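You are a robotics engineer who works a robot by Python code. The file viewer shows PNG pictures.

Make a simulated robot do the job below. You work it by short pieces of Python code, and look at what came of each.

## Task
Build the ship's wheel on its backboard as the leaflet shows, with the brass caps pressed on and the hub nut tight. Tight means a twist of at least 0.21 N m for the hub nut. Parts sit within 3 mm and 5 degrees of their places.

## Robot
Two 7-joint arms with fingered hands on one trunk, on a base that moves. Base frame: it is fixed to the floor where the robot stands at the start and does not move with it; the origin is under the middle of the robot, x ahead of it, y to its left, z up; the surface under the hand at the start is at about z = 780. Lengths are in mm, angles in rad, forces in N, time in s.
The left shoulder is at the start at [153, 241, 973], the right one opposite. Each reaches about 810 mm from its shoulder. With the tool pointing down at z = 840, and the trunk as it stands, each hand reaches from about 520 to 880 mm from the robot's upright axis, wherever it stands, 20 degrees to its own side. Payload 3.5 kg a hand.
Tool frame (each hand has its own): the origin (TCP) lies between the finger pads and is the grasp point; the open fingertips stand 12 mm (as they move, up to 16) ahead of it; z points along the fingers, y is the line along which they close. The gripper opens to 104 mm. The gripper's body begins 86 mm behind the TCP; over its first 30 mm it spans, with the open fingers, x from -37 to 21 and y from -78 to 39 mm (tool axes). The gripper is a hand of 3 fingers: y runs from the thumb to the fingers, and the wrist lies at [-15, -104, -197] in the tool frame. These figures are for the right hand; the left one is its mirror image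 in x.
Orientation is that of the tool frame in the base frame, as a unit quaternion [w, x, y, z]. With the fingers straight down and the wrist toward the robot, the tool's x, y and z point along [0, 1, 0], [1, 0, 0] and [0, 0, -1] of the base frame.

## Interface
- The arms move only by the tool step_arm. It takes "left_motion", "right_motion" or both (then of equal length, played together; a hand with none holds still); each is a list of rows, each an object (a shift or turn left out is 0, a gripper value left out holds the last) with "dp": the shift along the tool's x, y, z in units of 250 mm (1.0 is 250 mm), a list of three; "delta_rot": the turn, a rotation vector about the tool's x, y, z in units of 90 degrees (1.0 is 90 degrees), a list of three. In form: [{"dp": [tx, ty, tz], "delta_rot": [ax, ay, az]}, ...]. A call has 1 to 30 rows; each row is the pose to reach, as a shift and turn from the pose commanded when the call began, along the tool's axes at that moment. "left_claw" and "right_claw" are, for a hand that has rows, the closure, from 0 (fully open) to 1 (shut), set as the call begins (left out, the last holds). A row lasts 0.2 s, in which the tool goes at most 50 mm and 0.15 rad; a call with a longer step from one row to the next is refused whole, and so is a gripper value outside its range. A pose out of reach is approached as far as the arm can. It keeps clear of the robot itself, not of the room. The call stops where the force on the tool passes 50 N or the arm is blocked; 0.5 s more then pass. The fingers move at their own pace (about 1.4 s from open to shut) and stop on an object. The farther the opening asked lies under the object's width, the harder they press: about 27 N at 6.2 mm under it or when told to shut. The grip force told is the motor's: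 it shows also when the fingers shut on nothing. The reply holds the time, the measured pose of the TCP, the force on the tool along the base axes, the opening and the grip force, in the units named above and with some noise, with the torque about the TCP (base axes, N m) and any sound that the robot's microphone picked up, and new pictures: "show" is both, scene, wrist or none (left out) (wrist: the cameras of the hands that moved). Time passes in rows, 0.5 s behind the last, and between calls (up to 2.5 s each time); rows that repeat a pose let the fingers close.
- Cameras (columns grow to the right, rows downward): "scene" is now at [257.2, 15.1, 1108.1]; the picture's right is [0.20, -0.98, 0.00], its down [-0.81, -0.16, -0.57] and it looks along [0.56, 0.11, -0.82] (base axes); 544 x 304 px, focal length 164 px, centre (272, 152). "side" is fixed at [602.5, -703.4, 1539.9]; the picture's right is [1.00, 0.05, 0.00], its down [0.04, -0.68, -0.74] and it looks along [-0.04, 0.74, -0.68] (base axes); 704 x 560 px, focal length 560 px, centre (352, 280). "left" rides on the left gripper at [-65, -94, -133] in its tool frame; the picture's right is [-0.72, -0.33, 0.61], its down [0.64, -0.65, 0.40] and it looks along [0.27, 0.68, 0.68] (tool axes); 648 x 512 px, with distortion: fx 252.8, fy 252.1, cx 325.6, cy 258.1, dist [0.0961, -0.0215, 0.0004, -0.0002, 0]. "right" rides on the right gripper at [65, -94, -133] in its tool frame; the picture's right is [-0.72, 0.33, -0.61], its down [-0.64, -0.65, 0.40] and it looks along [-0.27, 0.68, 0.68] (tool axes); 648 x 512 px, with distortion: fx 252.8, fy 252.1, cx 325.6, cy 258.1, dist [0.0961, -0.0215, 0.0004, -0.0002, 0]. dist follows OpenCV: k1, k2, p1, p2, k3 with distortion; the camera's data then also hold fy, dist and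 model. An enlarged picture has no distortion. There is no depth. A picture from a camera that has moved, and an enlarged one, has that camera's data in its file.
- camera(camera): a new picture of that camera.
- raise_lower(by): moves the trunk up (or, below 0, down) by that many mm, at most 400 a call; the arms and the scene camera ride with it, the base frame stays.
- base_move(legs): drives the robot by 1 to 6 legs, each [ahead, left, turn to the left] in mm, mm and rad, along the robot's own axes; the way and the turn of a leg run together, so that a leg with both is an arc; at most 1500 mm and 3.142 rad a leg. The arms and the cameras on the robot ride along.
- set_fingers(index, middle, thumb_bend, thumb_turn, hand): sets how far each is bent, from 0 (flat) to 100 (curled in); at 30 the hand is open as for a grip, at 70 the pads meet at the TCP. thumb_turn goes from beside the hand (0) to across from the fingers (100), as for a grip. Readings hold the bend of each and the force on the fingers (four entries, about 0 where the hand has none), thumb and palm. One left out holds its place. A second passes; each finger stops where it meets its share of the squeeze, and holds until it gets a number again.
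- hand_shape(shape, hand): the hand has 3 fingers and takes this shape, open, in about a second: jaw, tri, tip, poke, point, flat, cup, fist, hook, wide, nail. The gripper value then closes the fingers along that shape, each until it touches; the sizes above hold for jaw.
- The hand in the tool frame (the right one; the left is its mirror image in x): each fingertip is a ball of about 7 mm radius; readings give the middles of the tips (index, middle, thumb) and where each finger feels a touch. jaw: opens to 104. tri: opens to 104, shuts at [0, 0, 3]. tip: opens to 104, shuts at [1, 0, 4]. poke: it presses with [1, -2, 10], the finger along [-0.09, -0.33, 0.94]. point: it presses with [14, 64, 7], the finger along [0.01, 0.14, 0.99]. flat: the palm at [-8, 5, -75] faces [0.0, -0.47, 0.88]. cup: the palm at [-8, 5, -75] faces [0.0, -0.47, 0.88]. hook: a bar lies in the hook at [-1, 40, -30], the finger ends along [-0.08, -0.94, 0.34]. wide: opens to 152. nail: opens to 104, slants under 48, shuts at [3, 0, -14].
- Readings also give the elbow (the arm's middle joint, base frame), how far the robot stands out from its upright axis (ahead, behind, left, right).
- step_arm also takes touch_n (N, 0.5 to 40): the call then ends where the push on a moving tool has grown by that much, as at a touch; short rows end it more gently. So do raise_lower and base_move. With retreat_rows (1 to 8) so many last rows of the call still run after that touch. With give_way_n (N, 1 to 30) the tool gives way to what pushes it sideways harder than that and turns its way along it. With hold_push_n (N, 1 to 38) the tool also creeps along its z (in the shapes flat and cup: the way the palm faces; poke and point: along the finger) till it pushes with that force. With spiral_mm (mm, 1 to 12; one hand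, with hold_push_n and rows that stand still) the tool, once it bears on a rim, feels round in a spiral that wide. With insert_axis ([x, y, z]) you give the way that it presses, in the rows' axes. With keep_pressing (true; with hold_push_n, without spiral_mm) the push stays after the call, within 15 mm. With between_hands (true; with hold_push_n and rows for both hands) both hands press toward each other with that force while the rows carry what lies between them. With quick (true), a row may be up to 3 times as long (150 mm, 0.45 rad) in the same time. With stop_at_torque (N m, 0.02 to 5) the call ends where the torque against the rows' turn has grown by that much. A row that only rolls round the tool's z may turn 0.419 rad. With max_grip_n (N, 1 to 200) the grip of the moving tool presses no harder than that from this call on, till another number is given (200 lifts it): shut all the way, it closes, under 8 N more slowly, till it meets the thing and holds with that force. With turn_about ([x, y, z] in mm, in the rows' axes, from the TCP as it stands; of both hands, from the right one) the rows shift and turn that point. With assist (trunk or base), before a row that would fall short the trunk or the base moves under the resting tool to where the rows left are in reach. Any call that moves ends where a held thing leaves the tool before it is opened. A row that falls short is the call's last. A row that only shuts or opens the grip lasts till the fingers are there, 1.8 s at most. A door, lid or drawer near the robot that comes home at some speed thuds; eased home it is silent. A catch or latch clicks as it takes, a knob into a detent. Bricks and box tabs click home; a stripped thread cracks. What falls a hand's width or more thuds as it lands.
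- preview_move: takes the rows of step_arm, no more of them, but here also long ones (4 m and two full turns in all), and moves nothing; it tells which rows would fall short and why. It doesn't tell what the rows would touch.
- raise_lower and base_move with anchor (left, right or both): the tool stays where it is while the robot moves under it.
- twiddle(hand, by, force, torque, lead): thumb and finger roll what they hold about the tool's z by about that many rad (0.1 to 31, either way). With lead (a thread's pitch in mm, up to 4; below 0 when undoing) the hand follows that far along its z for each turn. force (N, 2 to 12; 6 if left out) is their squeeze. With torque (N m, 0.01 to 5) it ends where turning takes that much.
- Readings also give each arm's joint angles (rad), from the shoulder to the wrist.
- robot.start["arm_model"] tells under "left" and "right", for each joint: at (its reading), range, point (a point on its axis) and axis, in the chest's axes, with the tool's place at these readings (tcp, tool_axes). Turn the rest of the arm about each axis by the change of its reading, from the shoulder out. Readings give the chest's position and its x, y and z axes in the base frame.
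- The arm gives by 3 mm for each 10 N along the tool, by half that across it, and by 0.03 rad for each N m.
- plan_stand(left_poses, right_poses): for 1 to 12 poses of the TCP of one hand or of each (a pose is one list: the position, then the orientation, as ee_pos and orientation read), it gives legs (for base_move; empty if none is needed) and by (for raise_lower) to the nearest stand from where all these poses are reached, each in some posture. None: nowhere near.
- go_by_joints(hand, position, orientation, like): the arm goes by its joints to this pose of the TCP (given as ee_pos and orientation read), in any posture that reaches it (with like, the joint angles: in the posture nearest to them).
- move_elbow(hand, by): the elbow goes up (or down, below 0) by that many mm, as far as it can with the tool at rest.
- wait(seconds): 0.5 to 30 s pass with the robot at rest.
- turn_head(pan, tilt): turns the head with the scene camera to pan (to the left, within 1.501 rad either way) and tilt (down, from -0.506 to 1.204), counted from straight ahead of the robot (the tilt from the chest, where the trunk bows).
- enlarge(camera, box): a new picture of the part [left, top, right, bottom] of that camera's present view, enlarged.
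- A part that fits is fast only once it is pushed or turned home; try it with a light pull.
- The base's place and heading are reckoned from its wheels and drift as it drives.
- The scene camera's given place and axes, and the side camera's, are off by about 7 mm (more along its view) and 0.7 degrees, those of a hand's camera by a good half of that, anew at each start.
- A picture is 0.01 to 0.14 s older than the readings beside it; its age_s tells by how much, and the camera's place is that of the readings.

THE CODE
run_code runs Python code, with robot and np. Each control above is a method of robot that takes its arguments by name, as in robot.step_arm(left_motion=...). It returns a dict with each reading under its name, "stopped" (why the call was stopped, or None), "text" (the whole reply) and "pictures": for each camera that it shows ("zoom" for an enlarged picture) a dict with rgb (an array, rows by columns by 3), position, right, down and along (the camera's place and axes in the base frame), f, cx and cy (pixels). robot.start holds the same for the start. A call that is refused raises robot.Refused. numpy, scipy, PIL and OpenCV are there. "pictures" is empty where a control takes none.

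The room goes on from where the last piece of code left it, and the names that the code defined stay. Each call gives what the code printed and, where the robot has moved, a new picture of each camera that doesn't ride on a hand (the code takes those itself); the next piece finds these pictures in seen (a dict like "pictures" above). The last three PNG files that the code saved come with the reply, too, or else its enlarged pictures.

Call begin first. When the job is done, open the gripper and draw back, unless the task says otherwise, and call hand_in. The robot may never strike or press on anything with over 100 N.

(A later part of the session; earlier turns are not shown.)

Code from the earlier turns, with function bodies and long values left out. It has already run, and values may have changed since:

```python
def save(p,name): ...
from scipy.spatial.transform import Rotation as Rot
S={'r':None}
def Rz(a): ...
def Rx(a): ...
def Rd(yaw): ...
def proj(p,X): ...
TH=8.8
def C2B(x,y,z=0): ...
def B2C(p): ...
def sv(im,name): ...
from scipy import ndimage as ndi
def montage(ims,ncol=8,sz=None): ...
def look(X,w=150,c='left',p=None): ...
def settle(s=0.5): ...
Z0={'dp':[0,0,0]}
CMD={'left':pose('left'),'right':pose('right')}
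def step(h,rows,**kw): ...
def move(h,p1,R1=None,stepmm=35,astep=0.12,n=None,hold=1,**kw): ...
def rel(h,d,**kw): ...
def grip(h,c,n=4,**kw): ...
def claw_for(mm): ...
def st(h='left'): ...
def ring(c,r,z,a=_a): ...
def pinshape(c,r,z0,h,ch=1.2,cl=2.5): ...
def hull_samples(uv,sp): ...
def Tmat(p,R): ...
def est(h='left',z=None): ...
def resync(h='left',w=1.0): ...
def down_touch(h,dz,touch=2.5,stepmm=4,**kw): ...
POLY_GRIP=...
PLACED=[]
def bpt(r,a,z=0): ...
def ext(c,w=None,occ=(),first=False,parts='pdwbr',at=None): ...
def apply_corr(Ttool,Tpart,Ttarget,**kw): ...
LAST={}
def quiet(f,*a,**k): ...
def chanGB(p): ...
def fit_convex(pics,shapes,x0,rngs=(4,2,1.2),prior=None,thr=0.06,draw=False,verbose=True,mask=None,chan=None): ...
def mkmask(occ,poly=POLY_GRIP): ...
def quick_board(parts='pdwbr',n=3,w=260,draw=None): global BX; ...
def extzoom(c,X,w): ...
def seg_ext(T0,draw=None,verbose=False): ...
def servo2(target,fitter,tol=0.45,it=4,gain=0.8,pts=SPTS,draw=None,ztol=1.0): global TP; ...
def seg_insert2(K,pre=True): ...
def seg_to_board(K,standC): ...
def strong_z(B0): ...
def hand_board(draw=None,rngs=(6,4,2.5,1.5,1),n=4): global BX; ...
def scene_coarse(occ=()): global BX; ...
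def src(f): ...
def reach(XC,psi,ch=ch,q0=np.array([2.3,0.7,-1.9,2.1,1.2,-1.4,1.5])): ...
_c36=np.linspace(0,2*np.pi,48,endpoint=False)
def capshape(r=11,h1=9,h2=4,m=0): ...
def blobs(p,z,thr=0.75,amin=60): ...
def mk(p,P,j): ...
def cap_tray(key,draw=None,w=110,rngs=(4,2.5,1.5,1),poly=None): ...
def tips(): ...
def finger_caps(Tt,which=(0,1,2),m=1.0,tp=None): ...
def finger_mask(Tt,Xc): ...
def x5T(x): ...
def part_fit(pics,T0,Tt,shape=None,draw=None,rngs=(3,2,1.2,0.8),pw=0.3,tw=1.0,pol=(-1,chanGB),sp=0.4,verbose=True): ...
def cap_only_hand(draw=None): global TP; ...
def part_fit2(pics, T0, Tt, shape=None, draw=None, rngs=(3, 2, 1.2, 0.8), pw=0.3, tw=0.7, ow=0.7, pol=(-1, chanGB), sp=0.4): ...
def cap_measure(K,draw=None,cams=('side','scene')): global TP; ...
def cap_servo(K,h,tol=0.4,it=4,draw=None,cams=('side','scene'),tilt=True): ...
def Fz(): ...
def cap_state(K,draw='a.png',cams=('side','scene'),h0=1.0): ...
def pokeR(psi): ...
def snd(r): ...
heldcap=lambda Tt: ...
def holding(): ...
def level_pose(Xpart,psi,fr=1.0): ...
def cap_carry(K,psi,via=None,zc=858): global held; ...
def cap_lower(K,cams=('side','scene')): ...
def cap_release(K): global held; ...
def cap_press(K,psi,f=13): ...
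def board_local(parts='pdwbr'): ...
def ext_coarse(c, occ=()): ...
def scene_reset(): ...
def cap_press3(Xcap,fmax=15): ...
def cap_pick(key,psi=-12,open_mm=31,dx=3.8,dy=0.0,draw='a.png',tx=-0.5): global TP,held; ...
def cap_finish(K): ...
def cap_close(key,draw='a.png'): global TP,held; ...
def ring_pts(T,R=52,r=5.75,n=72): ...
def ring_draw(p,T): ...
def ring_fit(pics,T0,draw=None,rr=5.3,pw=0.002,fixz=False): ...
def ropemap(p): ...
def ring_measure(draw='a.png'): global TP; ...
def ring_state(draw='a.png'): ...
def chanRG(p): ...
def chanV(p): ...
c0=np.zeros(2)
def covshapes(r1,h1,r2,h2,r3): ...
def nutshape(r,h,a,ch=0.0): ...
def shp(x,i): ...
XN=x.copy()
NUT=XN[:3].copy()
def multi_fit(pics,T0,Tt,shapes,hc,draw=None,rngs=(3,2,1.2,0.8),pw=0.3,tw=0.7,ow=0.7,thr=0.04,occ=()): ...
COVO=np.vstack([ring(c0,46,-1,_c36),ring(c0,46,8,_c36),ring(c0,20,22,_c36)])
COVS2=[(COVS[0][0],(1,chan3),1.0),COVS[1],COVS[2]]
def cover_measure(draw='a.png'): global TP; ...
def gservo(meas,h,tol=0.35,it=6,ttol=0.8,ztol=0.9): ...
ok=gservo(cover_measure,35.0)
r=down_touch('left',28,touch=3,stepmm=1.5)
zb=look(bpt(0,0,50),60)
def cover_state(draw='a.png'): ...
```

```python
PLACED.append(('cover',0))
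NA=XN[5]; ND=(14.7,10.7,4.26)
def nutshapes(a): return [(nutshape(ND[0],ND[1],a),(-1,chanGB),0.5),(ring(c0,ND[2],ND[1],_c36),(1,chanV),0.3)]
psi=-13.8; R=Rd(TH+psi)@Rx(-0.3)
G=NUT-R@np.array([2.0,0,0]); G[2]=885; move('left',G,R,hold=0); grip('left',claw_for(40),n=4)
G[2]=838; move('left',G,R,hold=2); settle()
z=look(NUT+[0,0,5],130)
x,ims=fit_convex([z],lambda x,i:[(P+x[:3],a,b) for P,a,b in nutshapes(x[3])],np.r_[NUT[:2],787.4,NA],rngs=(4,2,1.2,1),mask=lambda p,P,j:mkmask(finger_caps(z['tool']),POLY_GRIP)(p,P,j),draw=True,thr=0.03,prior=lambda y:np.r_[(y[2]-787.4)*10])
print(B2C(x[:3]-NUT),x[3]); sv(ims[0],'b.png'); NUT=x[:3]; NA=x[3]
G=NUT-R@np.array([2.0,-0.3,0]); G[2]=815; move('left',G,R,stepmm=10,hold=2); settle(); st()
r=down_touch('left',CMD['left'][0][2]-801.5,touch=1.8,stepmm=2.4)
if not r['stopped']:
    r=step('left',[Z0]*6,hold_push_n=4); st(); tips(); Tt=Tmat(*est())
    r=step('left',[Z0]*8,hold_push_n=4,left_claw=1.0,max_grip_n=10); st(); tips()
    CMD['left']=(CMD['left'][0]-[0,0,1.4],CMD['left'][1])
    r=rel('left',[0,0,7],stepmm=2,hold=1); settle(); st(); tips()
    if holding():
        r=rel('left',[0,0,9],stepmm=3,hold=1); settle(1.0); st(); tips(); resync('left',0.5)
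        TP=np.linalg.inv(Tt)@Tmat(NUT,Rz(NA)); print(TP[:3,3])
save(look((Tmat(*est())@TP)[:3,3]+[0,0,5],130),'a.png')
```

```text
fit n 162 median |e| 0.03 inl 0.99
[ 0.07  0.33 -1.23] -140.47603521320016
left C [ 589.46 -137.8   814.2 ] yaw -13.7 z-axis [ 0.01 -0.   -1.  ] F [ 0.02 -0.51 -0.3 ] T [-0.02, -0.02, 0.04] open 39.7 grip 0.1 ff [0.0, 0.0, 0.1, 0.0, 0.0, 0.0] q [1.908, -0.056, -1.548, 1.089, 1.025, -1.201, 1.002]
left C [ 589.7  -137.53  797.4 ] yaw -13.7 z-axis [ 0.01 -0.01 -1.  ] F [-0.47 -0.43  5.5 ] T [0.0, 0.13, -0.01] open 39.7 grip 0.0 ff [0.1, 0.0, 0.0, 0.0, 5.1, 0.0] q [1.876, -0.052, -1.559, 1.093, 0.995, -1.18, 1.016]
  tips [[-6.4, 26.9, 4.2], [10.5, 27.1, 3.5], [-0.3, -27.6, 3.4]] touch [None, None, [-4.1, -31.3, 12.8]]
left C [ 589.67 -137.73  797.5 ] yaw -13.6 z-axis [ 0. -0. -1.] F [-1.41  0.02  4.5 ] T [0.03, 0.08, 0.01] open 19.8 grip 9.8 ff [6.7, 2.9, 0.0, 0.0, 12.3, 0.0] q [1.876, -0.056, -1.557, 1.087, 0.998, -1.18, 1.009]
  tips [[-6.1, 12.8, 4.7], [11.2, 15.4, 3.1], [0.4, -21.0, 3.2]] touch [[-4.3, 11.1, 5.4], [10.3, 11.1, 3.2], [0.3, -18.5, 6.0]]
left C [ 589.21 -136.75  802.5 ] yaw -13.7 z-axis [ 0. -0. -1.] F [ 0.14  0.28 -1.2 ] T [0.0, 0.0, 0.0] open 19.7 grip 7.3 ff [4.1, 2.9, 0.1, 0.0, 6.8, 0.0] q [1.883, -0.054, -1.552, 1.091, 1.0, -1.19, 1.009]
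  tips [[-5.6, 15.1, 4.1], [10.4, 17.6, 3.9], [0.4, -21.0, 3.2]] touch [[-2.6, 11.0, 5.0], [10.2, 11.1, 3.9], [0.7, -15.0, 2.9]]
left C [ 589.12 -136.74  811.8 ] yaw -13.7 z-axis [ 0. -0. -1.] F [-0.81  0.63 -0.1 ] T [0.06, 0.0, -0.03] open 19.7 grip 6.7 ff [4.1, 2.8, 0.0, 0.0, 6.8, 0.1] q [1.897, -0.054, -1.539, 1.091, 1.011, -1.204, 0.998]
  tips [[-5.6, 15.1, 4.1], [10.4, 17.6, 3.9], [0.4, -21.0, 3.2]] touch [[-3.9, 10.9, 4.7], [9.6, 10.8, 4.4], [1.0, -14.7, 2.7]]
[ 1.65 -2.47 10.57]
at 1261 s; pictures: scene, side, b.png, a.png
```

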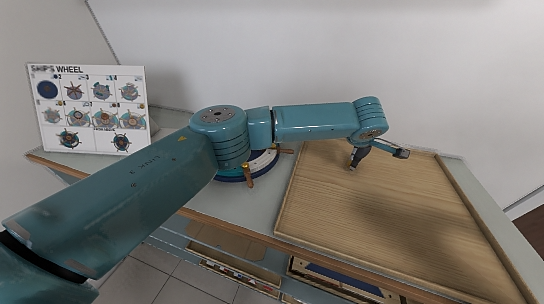

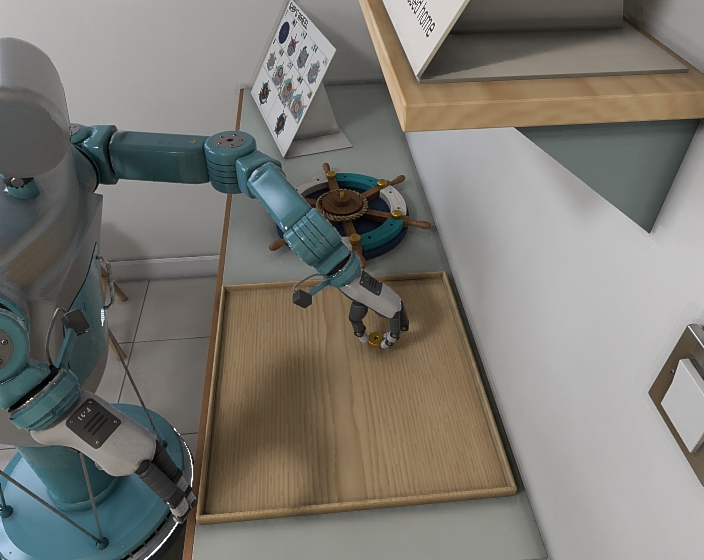

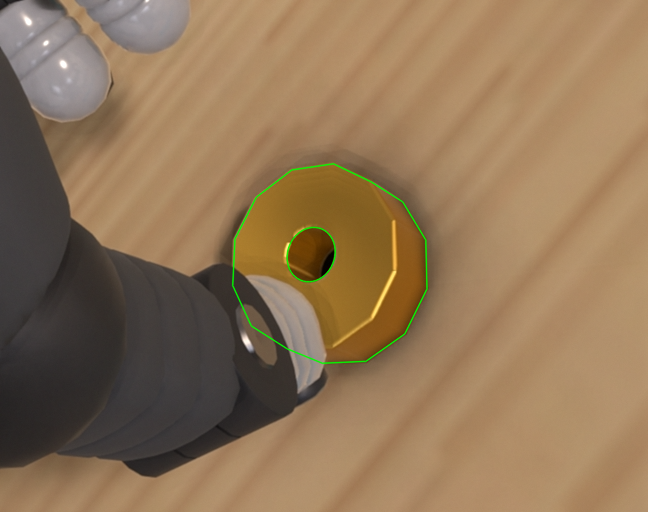

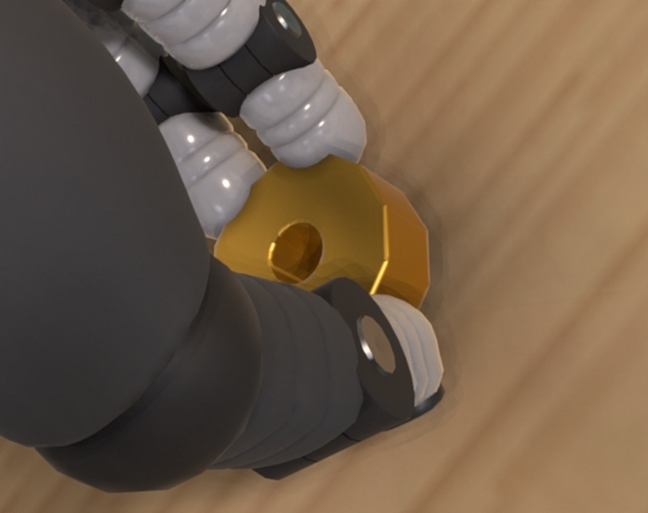

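```python
NUTO=np.vstack([ring(c0,17,-2,_c36),ring(c0,17,13,_c36)])
held=lambda Tt:NUTO@(Tt@TP)[:3,:3].T+(Tt@TP)[:3,3]
NS=nutshapes(0)
def nut_fit(pics,T0,Tt,draw=None,rngs=(3,2,1.2,0.8),pw=0.3,tw=0.7,ow=0.7,hole=True):
    n=T0[:3,2]; Rt=Rot.from_rotvec([-n[1],n[0],0]).as_matrix(); A=Rt.T@T0[:3,:3]
    x0=np.r_[T0[:3,3],-n[1]*20,n[0]*20,0,0,0,np.arctan2(A[1,0],A[0,0])*14]
    def TT(x): T=x5T(x); T[:3,:3]=T[:3,:3]@Rz(np.degrees(x[8]/14)); return T
    def shp(x,i):
        T=TT(x); return [(P@T[:3,:3].T+T[:3,3]+(0 if pics[i].get('ext') else x[5:8]),a,b) for P,a,b in NS[:2 if hole else 1]]
    x,ims=fit_convex(pics,shp,x0,rngs=rngs,mask=finger_mask(Tt,T0[:3,3]+[0,0,6]),thr=0.04,draw=bool(draw),verbose=False,prior=lambda y:np.r_[(y-x0)[:3]*pw,(y-x0)[3:5]*tw,y[5:8]*ow,(y-x0)[8]*0.2])
    if draw: sv(montage(ims,2),draw)
    LAST['sd']=np.sqrt(np.diag(LAST['cov']))*0.3; LAST['off']=x[5:8]
    return TT(x)
z=look((Tmat(*est())@TP)[:3,3]+[0,0,5],130); Tt=z['tool']; T=nut_fit([z],Tt@TP,Tt,ow=100); TP=np.linalg.inv(Tt)@T; print(TP[:3,3],np.degrees(TP[:2,2]))
BOFF=np.zeros(3)
def exts(X,Tt=None,ws=(118,92)):
    es=[]
    for c,w in zip(('side','scene'),ws):
        quiet(ext,c,occ=([held(Tt)] if held else [])+[COVO+bpt(0,0,23.2)],parts='pr'); es.append(extzoom(c,X,w))
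    return es
def nut_measure(draw='a.png',hole=True):
    global TP
    Tt=Tmat(*est()); X=(Tt@TP)[:3,3]+[0,0,5]; z=look(X,130); Tt=z['tool']
    T=nut_fit([z]+exts(X,Tt),Tt@TP,Tt,draw,hole=hole); TP=np.linalg.inv(Tt)@T
    e=T[:3,3]-bpt(0,0,44)-BOFF; print('  nut off seat',B2C(e),'tilt',np.degrees(B2C(T[:3,2])[:2]),'yaw',round(np.degrees(np.arctan2(T[1,0],T[0,0])),1),'sd',LAST['sd'][:5],'hoff',B2C(LAST['off']))
    return Tt,T,e
p=CMD['left'][0]; move('left',[p[0],p[1],830],stepmm=5,hold=0); move('left',C2B(580,0,860),stepmm=15,hold=0)
p_,R_=level_pose(bpt(0,0,82),-10); move('left',p_+C2B(15,-130,0),R_,stepmm=15,hold=0); move('left',p_,R_,stepmm=15); settle(); st(); tips()
Tt,T,e=nut_measure()
es=exts(bpt(0,0,50),Tt,(60,46))
BP=pinshape(c0,4.05,45,11,1.1,1.2)
x,ims=fit_convex(es,lambda x,i:[(BP+x,(-1,chanGB),0.3)],bpt(0,0,0),rngs=(2.5,1.5,1),draw=True,mask=mkmask([held(Tt)],None))
print('bolt off',B2C(x-bpt(0,0,0))); sv(montage(ims,2),'b.png'); XB=x
```

```text
[ 3.91 -1.99 11.24] [-0.85  0.7 ]
left C [554.9  250.15 892.7 ] yaw -9.9 z-axis [ 0.01 -0.02 -1.  ] F [ 0.09  0.59 -0.3 ] T [-0.02, 0.01, 0.03] open 19.6 grip 7.1 ff [4.2, 2.8, 0.0, 0.0, 6.7, 0.0] q [1.957, 1.042, -1.361, 1.723, 1.319, -1.227, 0.536]
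  tips [[-5.6, 15.1, 4.1], [10.4, 17.6, 3.9], [0.4, -20.1, 2.5]] touch [[-3.0, 10.2, 4.6], [9.7, 12.5, 3.0], [0.6, -15.6, 2.9]]
  nut off seat [ 0.58  0.54 37.26] tilt [-0.5   1.35] yaw -131.2 sd [0.09 0.16 0.11 0.1  0.13] hoff [-0.16 -0.5   0.04]
fit n 141 median |e| 0.18 inl 0.93
bolt off [ 0.2   0.   -1.69]
at 1270 s; pictures: scene, side, a.png, b.png
```

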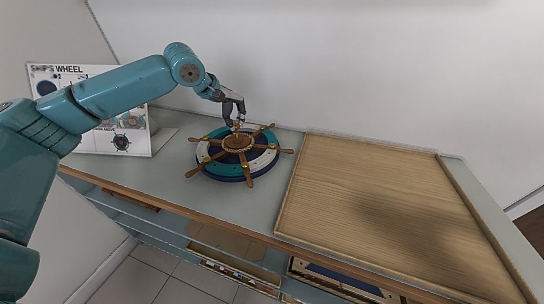

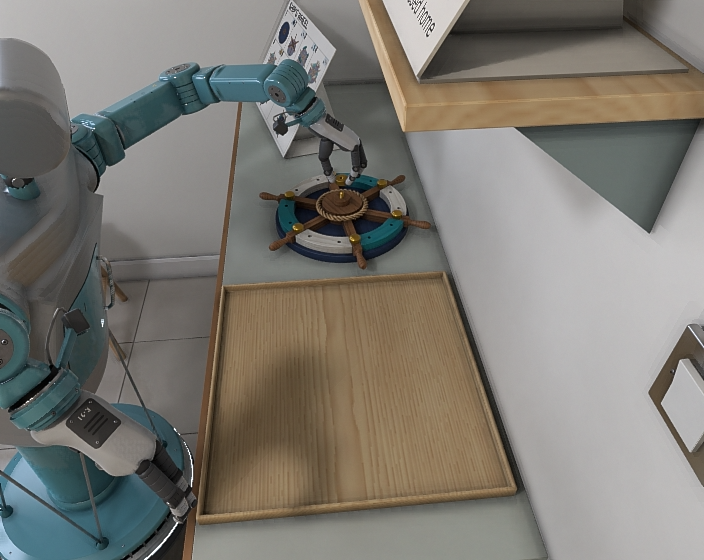

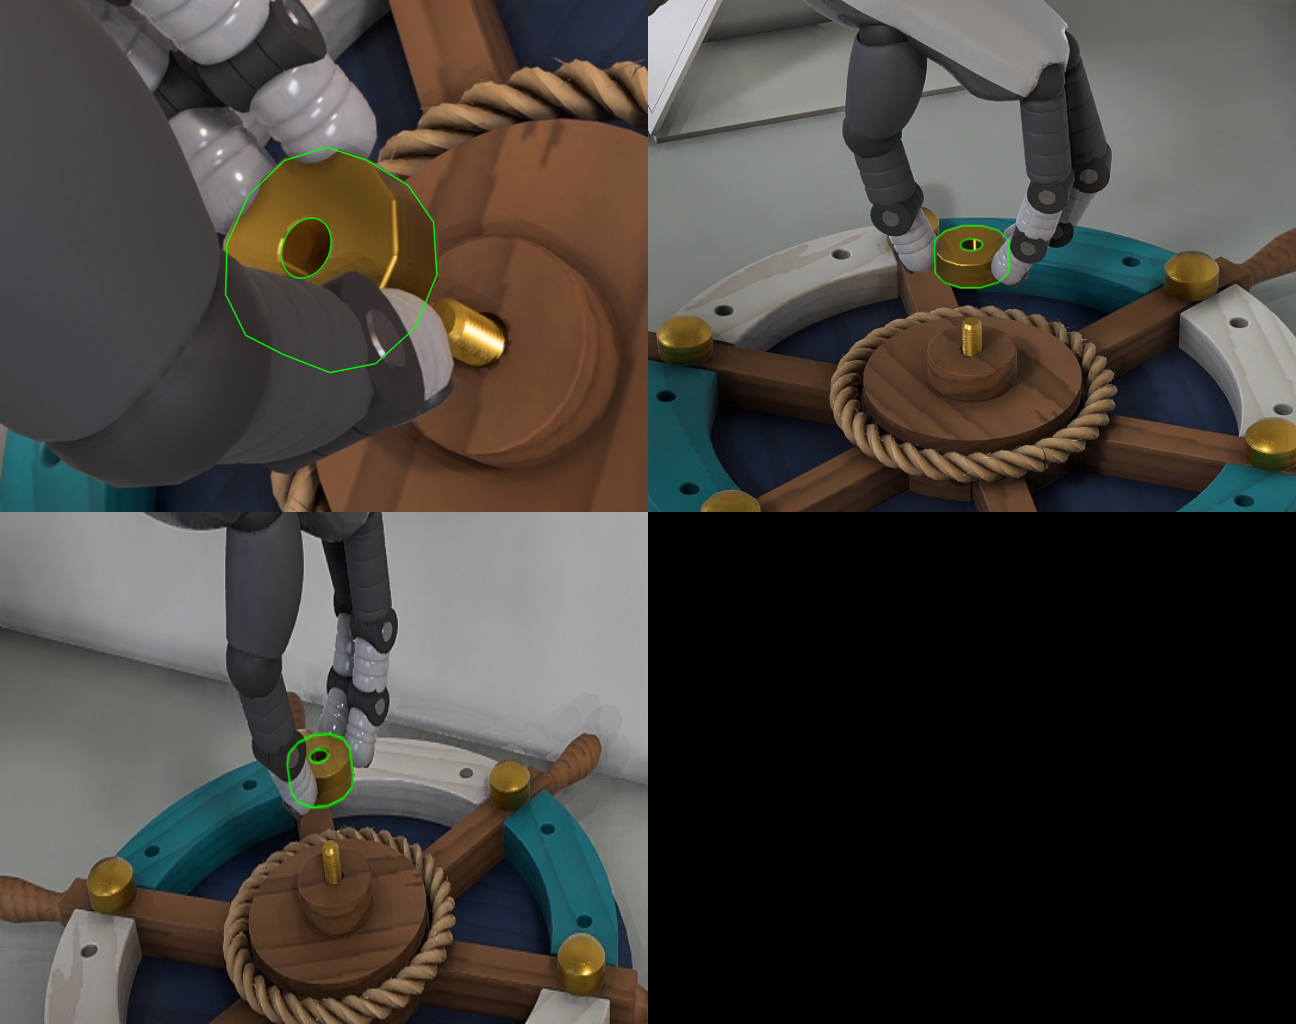

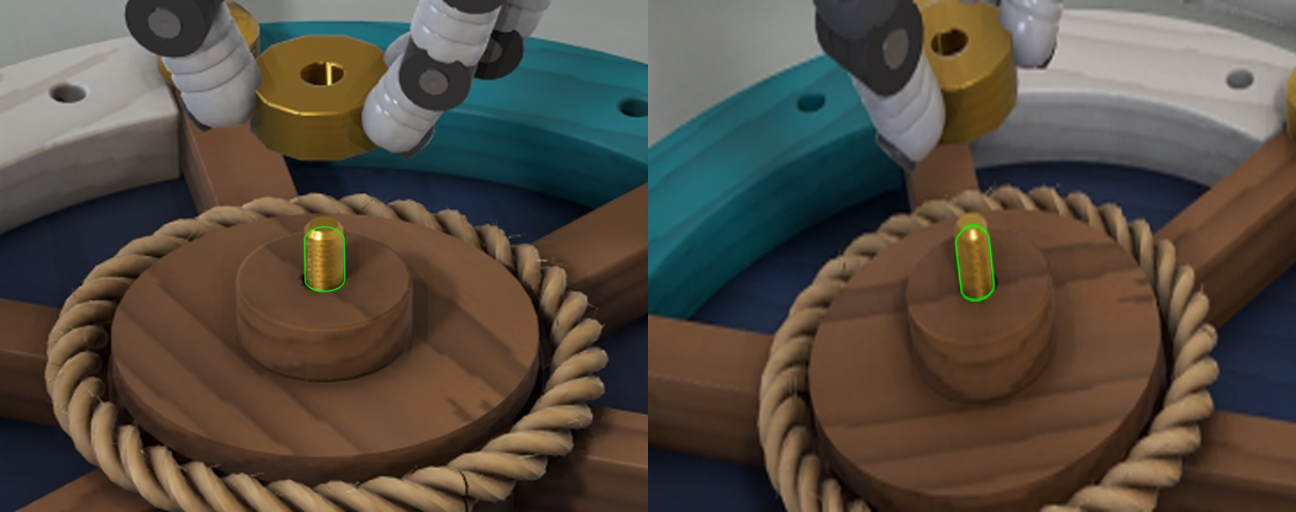

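```python
BOFF=C2B(0.15,0,0)
ok=gservo(nut_measure,15.8,tol=0.33,ttol=1.2,it=7); print(ok)
def TZ(n=1,s=0.5):
    v=[]
    for i in range(n): r=settle(s); v.append(np.r_[B2C(r['left_mean force']),r['left_torque'][2]])
    return np.mean(v,0)
if ok:
    print(TZ(2))
    for i in range(9):
        r=rel('left',[0,0,-1.2],hold=1); snd(r); F=TZ(); Tt,T,e=nut_measure(); print('   F',F,S['r']['left_finger forces'])
        if F[2]>1.3: break
        if e[2]>13 and np.hypot(*e[:2])>0.45: move('left',CMD['left'][0]-[e[0]*0.5,e[1]*0.5,0],hold=1)
```

```text
nut off seat [ 0.41  0.11 37.6 ] tilt [-0.39  1.2 ] yaw -131.7 sd [0.09 0.21 0.13 0.1  0.12] hoff [-0.33 -0.11 -0.08]
  nut off seat [ 0.15 -0.41 17.78] tilt [-0.12  1.11] yaw -132.2 sd [0.08 0.2  0.13 0.11 0.13] hoff [-0.87 -0.21 -0.57]
  nut off seat [-0.03 -0.14 16.15] tilt [0.16 0.53] yaw -132.5 sd [0.08 0.18 0.12 0.11 0.13] hoff [-0.3  -0.19 -0.94]
True
[-0.13 -0.04 -0.18  0.01]
  nut off seat [ 0.03  0.61 14.47] tilt [-0.21  0.37] yaw -132.1 sd [0.09 0.17 0.11 0.1  0.14] hoff [-0.49 -1.27 -0.92]
   F [-0.36  0.41 -0.82 -0.02] [4.0, 2.9, 0.1, 0.0, 6.8, 0.1]
  nut off seat [ 0.02  0.28 13.53] tilt [0.07 0.36] yaw -132.5 sd [0.08 0.22 0.14 0.1  0.13] hoff [-0.09 -0.6  -0.09]
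   F [-0.51  0.04 -0.47  0.02] [4.1, 3.0, 0.0, 0.0, 6.7, 0.1]
  nut off seat [ 0.1   0.83 12.04] tilt [-0.12  0.19] yaw -132.2 sd [0.08 0.2  0.13 0.1  0.13] hoff [-0.43 -0.86 -0.08]
   F [ 0.13 -0.08 -0.56 -0.01] [4.1, 3.0, 0.0, 0.0, 6.7, 0.0]
  nut off seat [ 0.04  0.38 11.08] tilt [0.07 0.32] yaw -132.3 sd [0.08 0.2  0.13 0.11 0.14] hoff [-0.69 -0.19 -0.98]
   F [ 0.09  0.14 -0.99  0.02] [4.1, 2.9, 0.0, 0.1, 6.7, 0.0]
  nut off seat [0.09 0.79 9.65] tilt [-0.05  0.3 ] yaw -132.2 sd [0.08 0.21 0.14 0.1  0.14] hoff [-0.95 -0.09 -0.35]
   F [-0.18 -0.08 -0.45  0.01] [4.1, 2.9, 0.1, 0.1, 6.7, 0.0]
  nut off seat [0.1  0.52 8.61] tilt [-0.01  0.33] yaw -132.2 sd [0.09 0.23 0.15 0.1  0.13] hoff [ 0.2  -0.1   0.05]
   F [ 0.17 -0.01 -0.44  0.01] [4.1, 2.9, 0.0, 0.0, 6.7, 0.0]
  nut off seat [0.19 1.23 6.99] tilt [-0.18  0.11] yaw -132.6 sd [0.09 0.19 0.13 0.1  0.13] hoff [-0.19 -0.93 -0.36]
   F [-0.13 -0.09 -0.4  -0.01] [4.1, 2.9, 0.0, 0.0, 6.7, 0.0]
  nut off seat [0.2  0.79 6.1 ] tilt [-0.11  0.15] yaw -132.4 sd [0.09 0.24 0.15 0.1  0.14] hoff [-0.89 -0.4  -0.3 ]
   F [-0.24 -0.2  -0.58  0.  ] [4.1, 2.9, 0.1, 0.0, 6.7, 0.0]
  nut off seat [0.17 0.45 4.63] tilt [-0.26  1.13] yaw -132.3 sd [0.09 0.23 0.15 0.1  0.14] hoff [-0.95 -0.23 -1.62]
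   F [ 1.52 -0.18 -0.53 -0.04] [4.8, 3.2, 0.0, 0.0, 6.1, 0.0]
at 1283 s; pictures: scene, side, a.png
```

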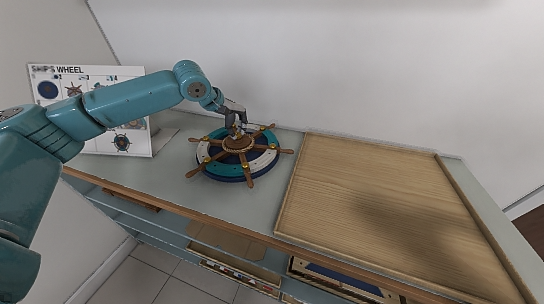

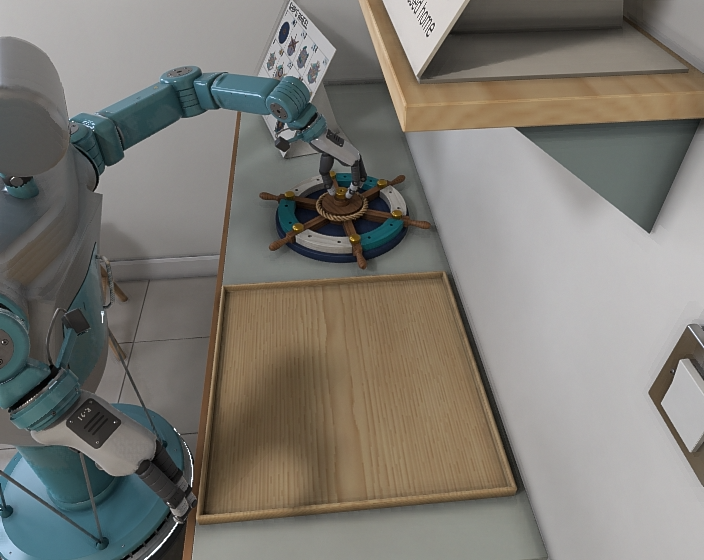

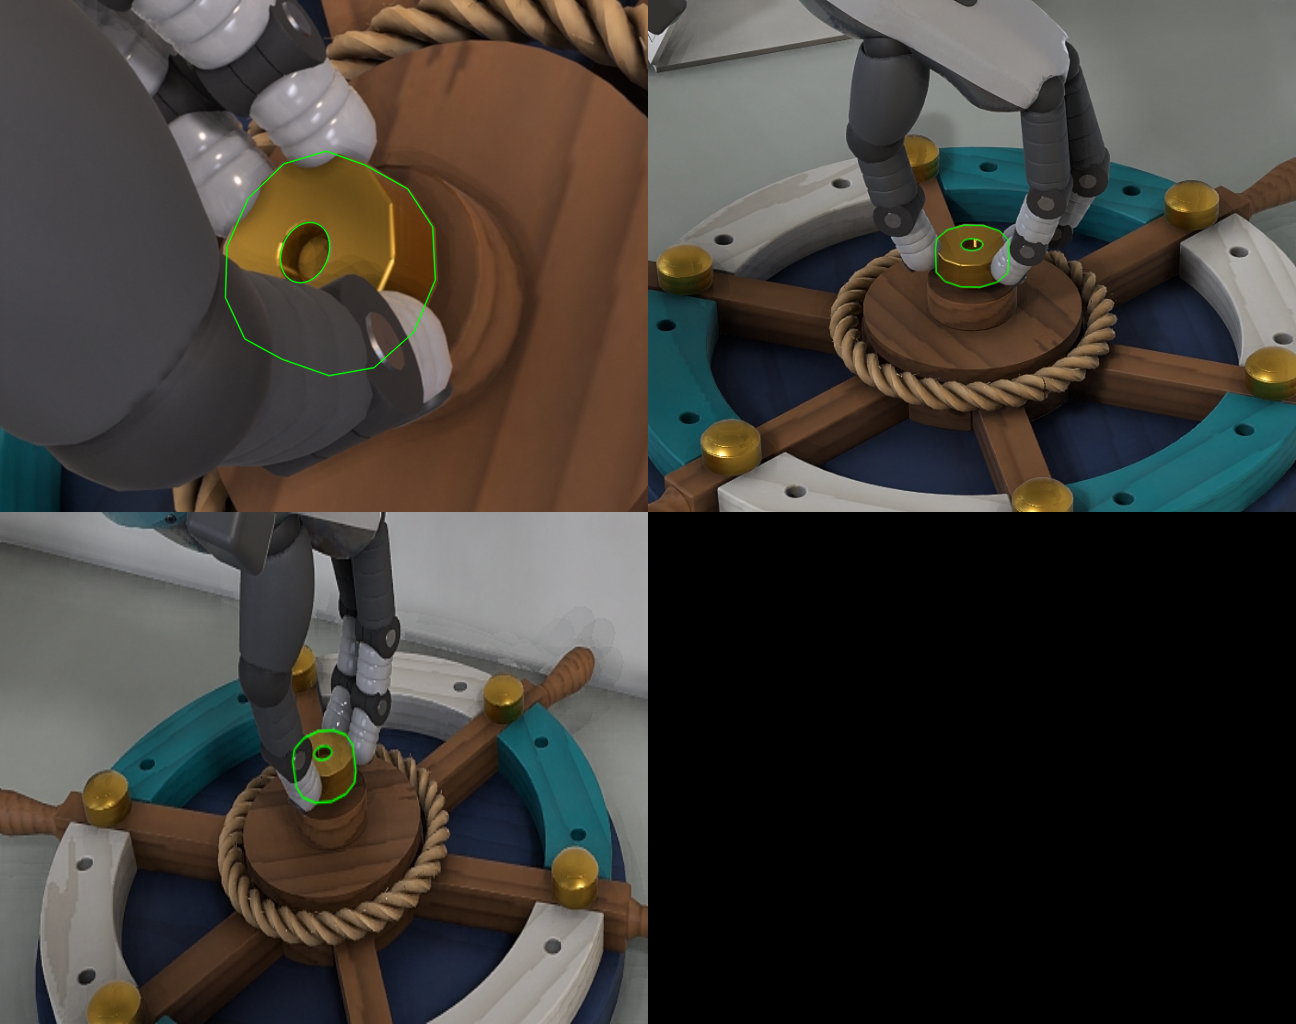

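```python
for i in range(5):
    r=rel('left',[0,0,-0.8],hold=1); snd(r); F=TZ(); Tt,T,e=nut_measure(); print('   F',F,S['r']['left_finger forces'])
    if F[2]>1.3: break
st(); tips(); print(S['r']['text'][-620:-300])
```

```text
nut off seat [0.15 0.37 4.69] tilt [-0.19  1.21] yaw -132.4 sd [0.08 0.21 0.14 0.1  0.13] hoff [-0.87 -0.61 -1.41]
   F [ 0.17 -0.01  1.68 -0.01] [4.5, 2.8, 0.0, 0.0, 6.8, 0.0]
left C [553.67 248.72 858.  ] yaw -9.9 z-axis [ 0.01  0.01 -1.  ] F [-0.14  0.43  1.6 ] T [-0.02, -0.02, -0.01] open 19.5 grip 7.1 ff [4.5, 2.8, 0.0, 0.0, 6.8, 0.0] q [1.909, 1.045, -1.412, 1.744, 1.26, -1.169, 0.564]
  tips [[-5.6, 15.1, 4.1], [10.4, 17.6, 3.9], [0.4, -20.1, 2.5]] touch [[-3.0, 11.3, 4.5], [10.5, 12.1, 4.2], [0.6, -14.7, 2.9]]
pening: 103.7
right_gripper_force: 0.0
right_shape: jaw
right_bend: [30.0, 30.0, 30.0, 97.0]
right_finger forces: [0.1, 0.1, 0.0, 0.0, 0.0, 0.0]
right_fingertips: [[4.9, 57.8, 2.8], [-10.4, 59.2, 4.9], [-0.4, -58.8, 2.7]]
right_joint angles: [2.519, 1.703, -1.414, 2.515, 1.503, -1.902, 1.206]
right_elbow: [129.3, -585.
at 1284 s; pictures: scene, side, a.png
```

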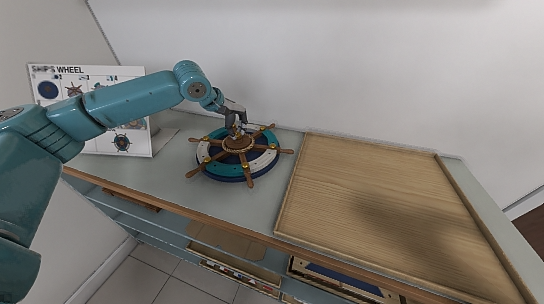

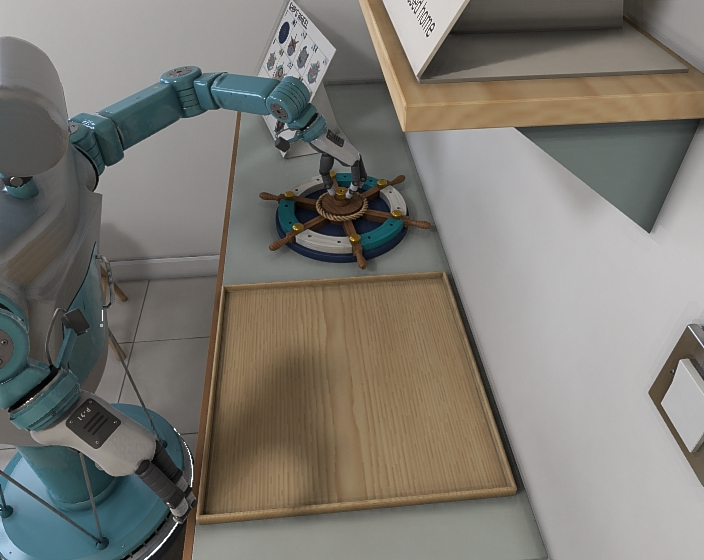

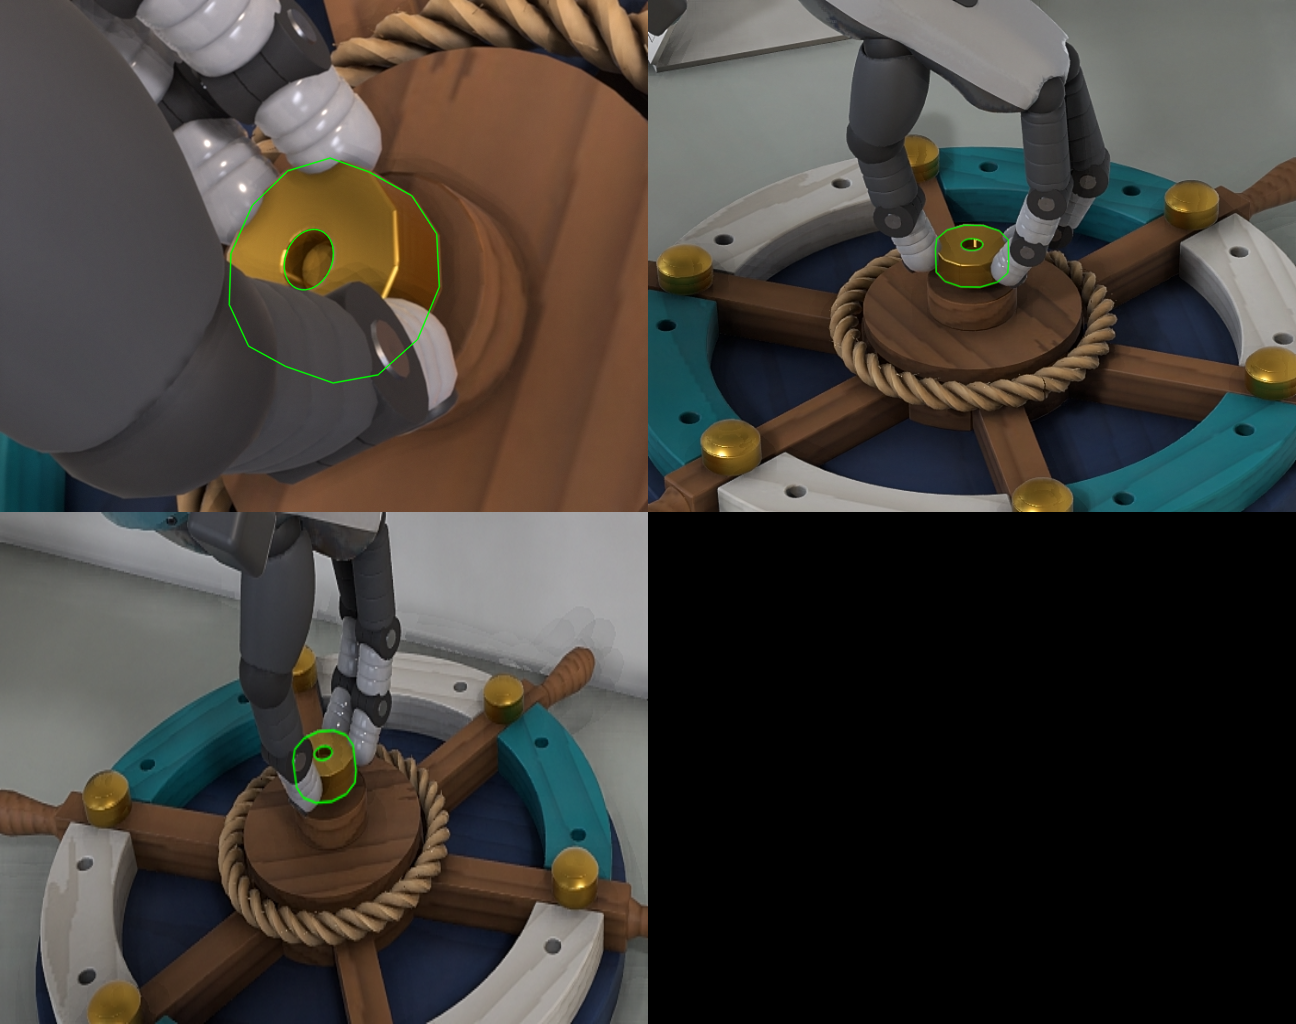

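```python
def psi_now(): R=CMD['left'][1]; return np.degrees(np.arctan2(R[1,1],R[0,1]))-TH
def rot_about(dpsi,dz=0,shift=(0,0,0),dstep=5,hold=2,ax=None,**kw):
    c,C=CMD['left']; a=c+C@(TP[:3,3] if ax is None else ax); n=max(1,int(np.ceil(abs(dpsi)/dstep))); rows=[]
    for i in range(1,n+1):
        D=Rz(dpsi*i/n); p1=a+D@(c-a)+(np.array(shift)+[0,0,dz])*i/n; R1=D@C
        rows.append({'dp':list(C.T@(p1-c)/250),'delta_rot':list(Rot.from_matrix(C.T@R1).as_rotvec()/(np.pi/2))})
    r=step('left',rows+[rows[-1]]*hold,**kw); snd(r); return r
def stroke(psi_end,chunk=15,fz=1.2,pitch=1.25,tq=0.12):
    F=np.array(S['r'].get('left_mean force',S['r']['left_wrist_force']))
    while psi_now()>psi_end+0.5:
        d=max(-chunk,psi_end-psi_now())
        sh=np.clip(np.r_[F[:2]*0.12,(F[2]-fz)*0.25],-0.8,0.8)
        r=rot_about(d,dz=pitch*d/360,shift=sh,stop_at_torque=tq); F=np.array(r.get('left_mean force',r['left_wrist_force']))
        print('  psi %.0f'%psi_now(),'F',B2C(F),'Tz',r['left_torque'][2],'ff',[r['left_finger forces'][i] for i in(0,1,4)])
        if r['stopped'] or np.hypot(*F[:2])>5 or r['left_torque'][2]>tq: return False
    return True
print(stroke(-70)); settle(); st(); Tt,T,e=nut_measure(); print('elbow',B2C(S['r']['left_elbow']))
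```

```text
psi -25 F [-0.32 -0.98 -0.02] Tz 0.03 ff [4.4, 3.0, 7.2]
  psi -40 F [-2.02 -1.63  1.16] Tz 0.04 ff [7.0, 4.4, 10.4]
  psi -55 F [ 0.   -2.06 -0.38] Tz 0.01 ff [7.0, 4.8, 9.4]
  psi -70 F [-3.3  -0.64  2.12] Tz 0.03 ff [7.1, 4.2, 10.8]
True
left C [549.26 251.63 857.5 ] yaw -70.1 z-axis [ 0.01 -0.01 -1.  ] F [-3.   -0.45  2.2 ] T [0.0, -0.03, 0.04] open 20.4 grip 9.8 ff [7.1, 4.1, 0.0, 0.0, 11.0, 0.1] q [1.82, 0.897, -1.25, 1.218, 1.948, -1.382, -0.925]
  nut off seat [ 0.09 -0.26  4.81] tilt [1.5  1.05] yaw 172.5 sd [0.09 0.19 0.11 0.17 0.14] hoff [-0.87  0.07 -1.59]
elbow [ 258.69  406.21 1001.5 ]
at 1289 s; pictures: scene, side, a.png
```

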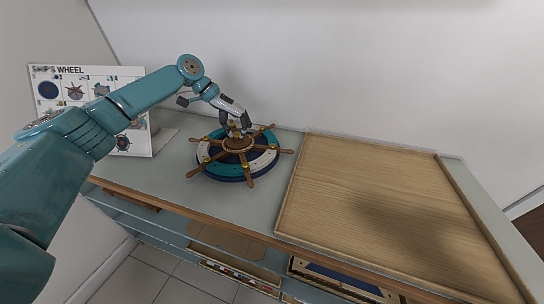

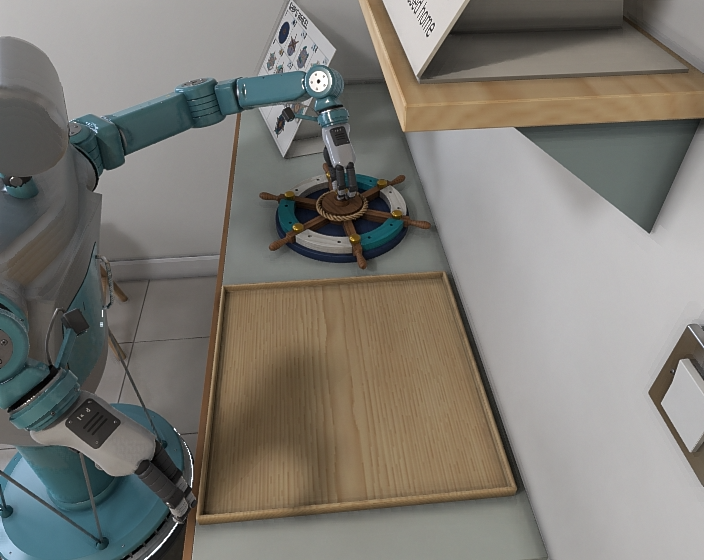

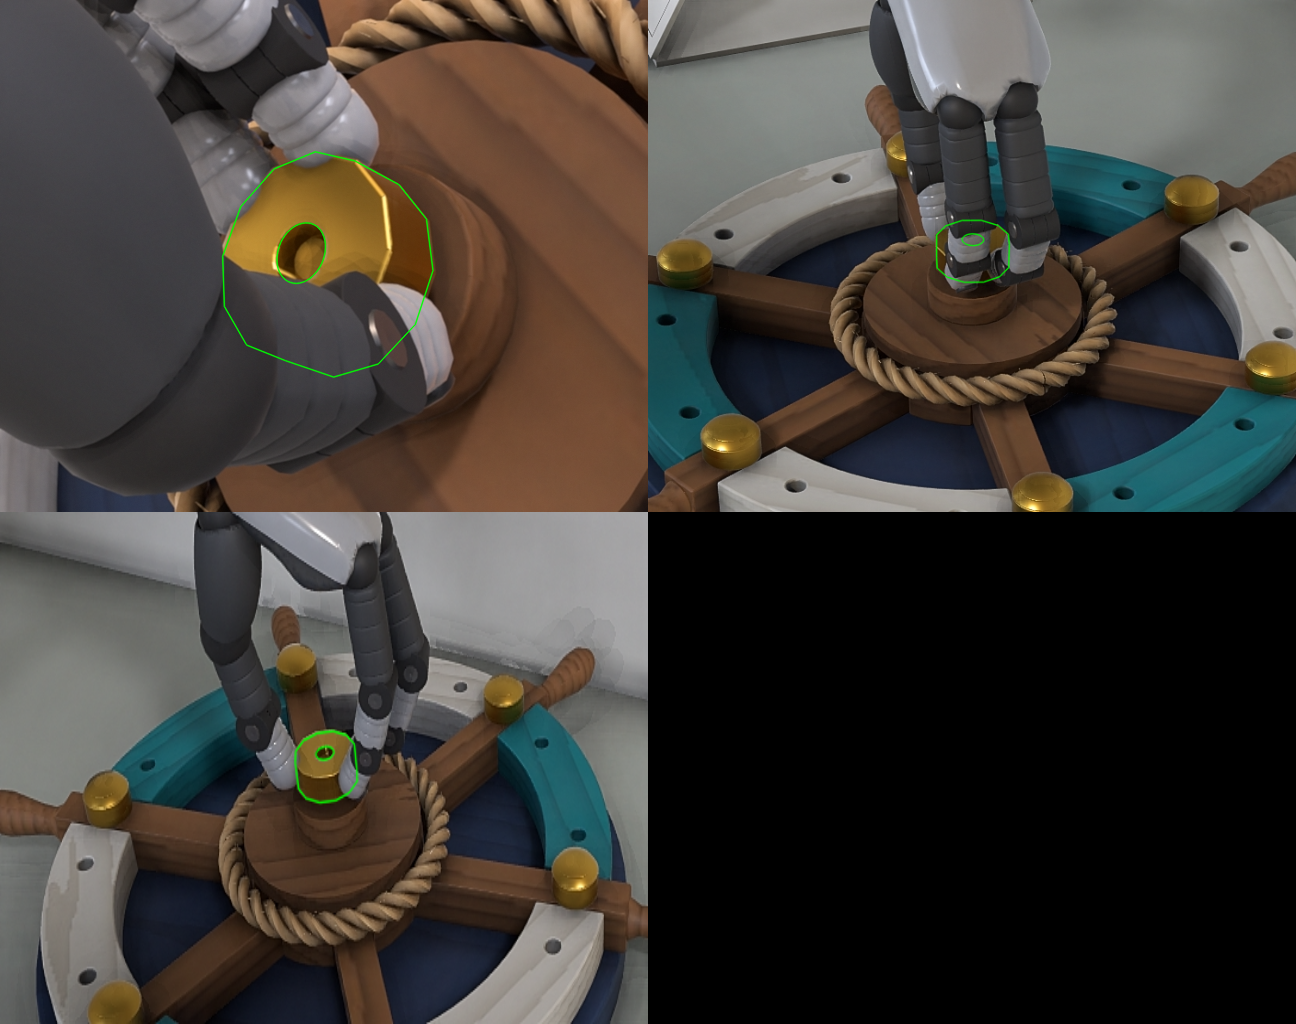

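```python
AXT=np.array([2.6,-1.8,11.0])   # where the nut's axis should lie in the tool
def nut_free(draw='a.png',h=None):
    # the nut on its bolt, not held: height from the outer cameras, place in the tool from the hand camera
    global NUTT
    X=NUTT[:3,3]+[0,0,5]; z=look(X,130); Tt=z['tool']; es=exts(X,Tt)
    best=None
    for da in (0,10,20):
        T0=Tmat(NUTT[:3,3],Rz(da)@NUTT[:3,:3]); T=nut_fit([z]+es,T0,Tt,None,rngs=(2.5,1.5,1,0.8),tw=3,ow=0.3); off=LAST['off'].copy()
        sc=edge_score([z]+es,T,off,Tt)
        if best is None or sc>best[0]: best=(sc,T,off)
    T=nut_fit([z]+es,best[1],Tt,draw,rngs=(2,1,0.8),tw=3,ow=0.3); NUTT=T; e=T[:3,3]-bpt(0,0,44)-BOFF
    # hand camera ray through the nut, cut at the nut's height
    Xh=T[:3,3]+LAST['off']+[0,0,8]; d=Xh-z['position']; Xh=z['position']+d*((T[2,3]+8-z['position'][2])/d[2])
    inT=(np.linalg.inv(Tt)@np.r_[Xh-[0,0,8],1])[:3]
    print('  free nut off seat',B2C(e),'yaw',round(np.degrees(np.arctan2(T[1,0],T[0,0]))%30,1),'in tool',inT)
    return e,inT
def edge_score(pics,T,off,Tt):
    s=0
    for p in pics[:1]:
        P=NS[0][0]@T[:3,:3].T+T[:3,3]+(0 if p.get('ext') else off); uv=proj(p,P); Q,n=hull_samples(uv,2); ok=finger_mask(Tt,T[:3,3]+[0,0,6])(p,Q,0)
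        ch=chanGB(p); f=lambda q:ndi.map_coordinates(ch,[q[:,1]-.5,q[:,0]-.5],order=1,mode='nearest'); s+=(f(Q-1.5*n)-f(Q+1.5*n))[ok].sum()
    return s
def swing_back(psi,open_mm=41):
    global held
    grip('left',claw_for(open_mm),n=4); held=None
    rot_about(psi-psi_now(),dstep=8,ax=AXT,touch_n=4) if False else rot_about(psi-psi_now(),dstep=8,ax=AXT); settle()
NUTT=T.copy()
swing_back(40); st(); print('elbow',B2C(S['r']['left_elbow']))
e,inT=nut_free()
```

```text
left C [555.07 252.55 857.2 ] yaw 39.9 z-axis [-0.    0.01 -1.  ] F [ 0.08 -0.11  0.1 ] T [0.0, 0.02, -0.03] open 38.4 grip 0.0 ff [0.1, 0.0, 0.0, 0.0, 0.1, 0.0] q [1.922, 0.838, -1.442, 1.735, 0.949, -1.698, 1.501]
elbow [ 268.37  393.58 1013.9 ]
  free nut off seat [-0.25 -1.28  5.65] yaw 21.4 in tool [ 0.64 -1.19  9.71]
at 1295 s; pictures: scene, side, a.png
```

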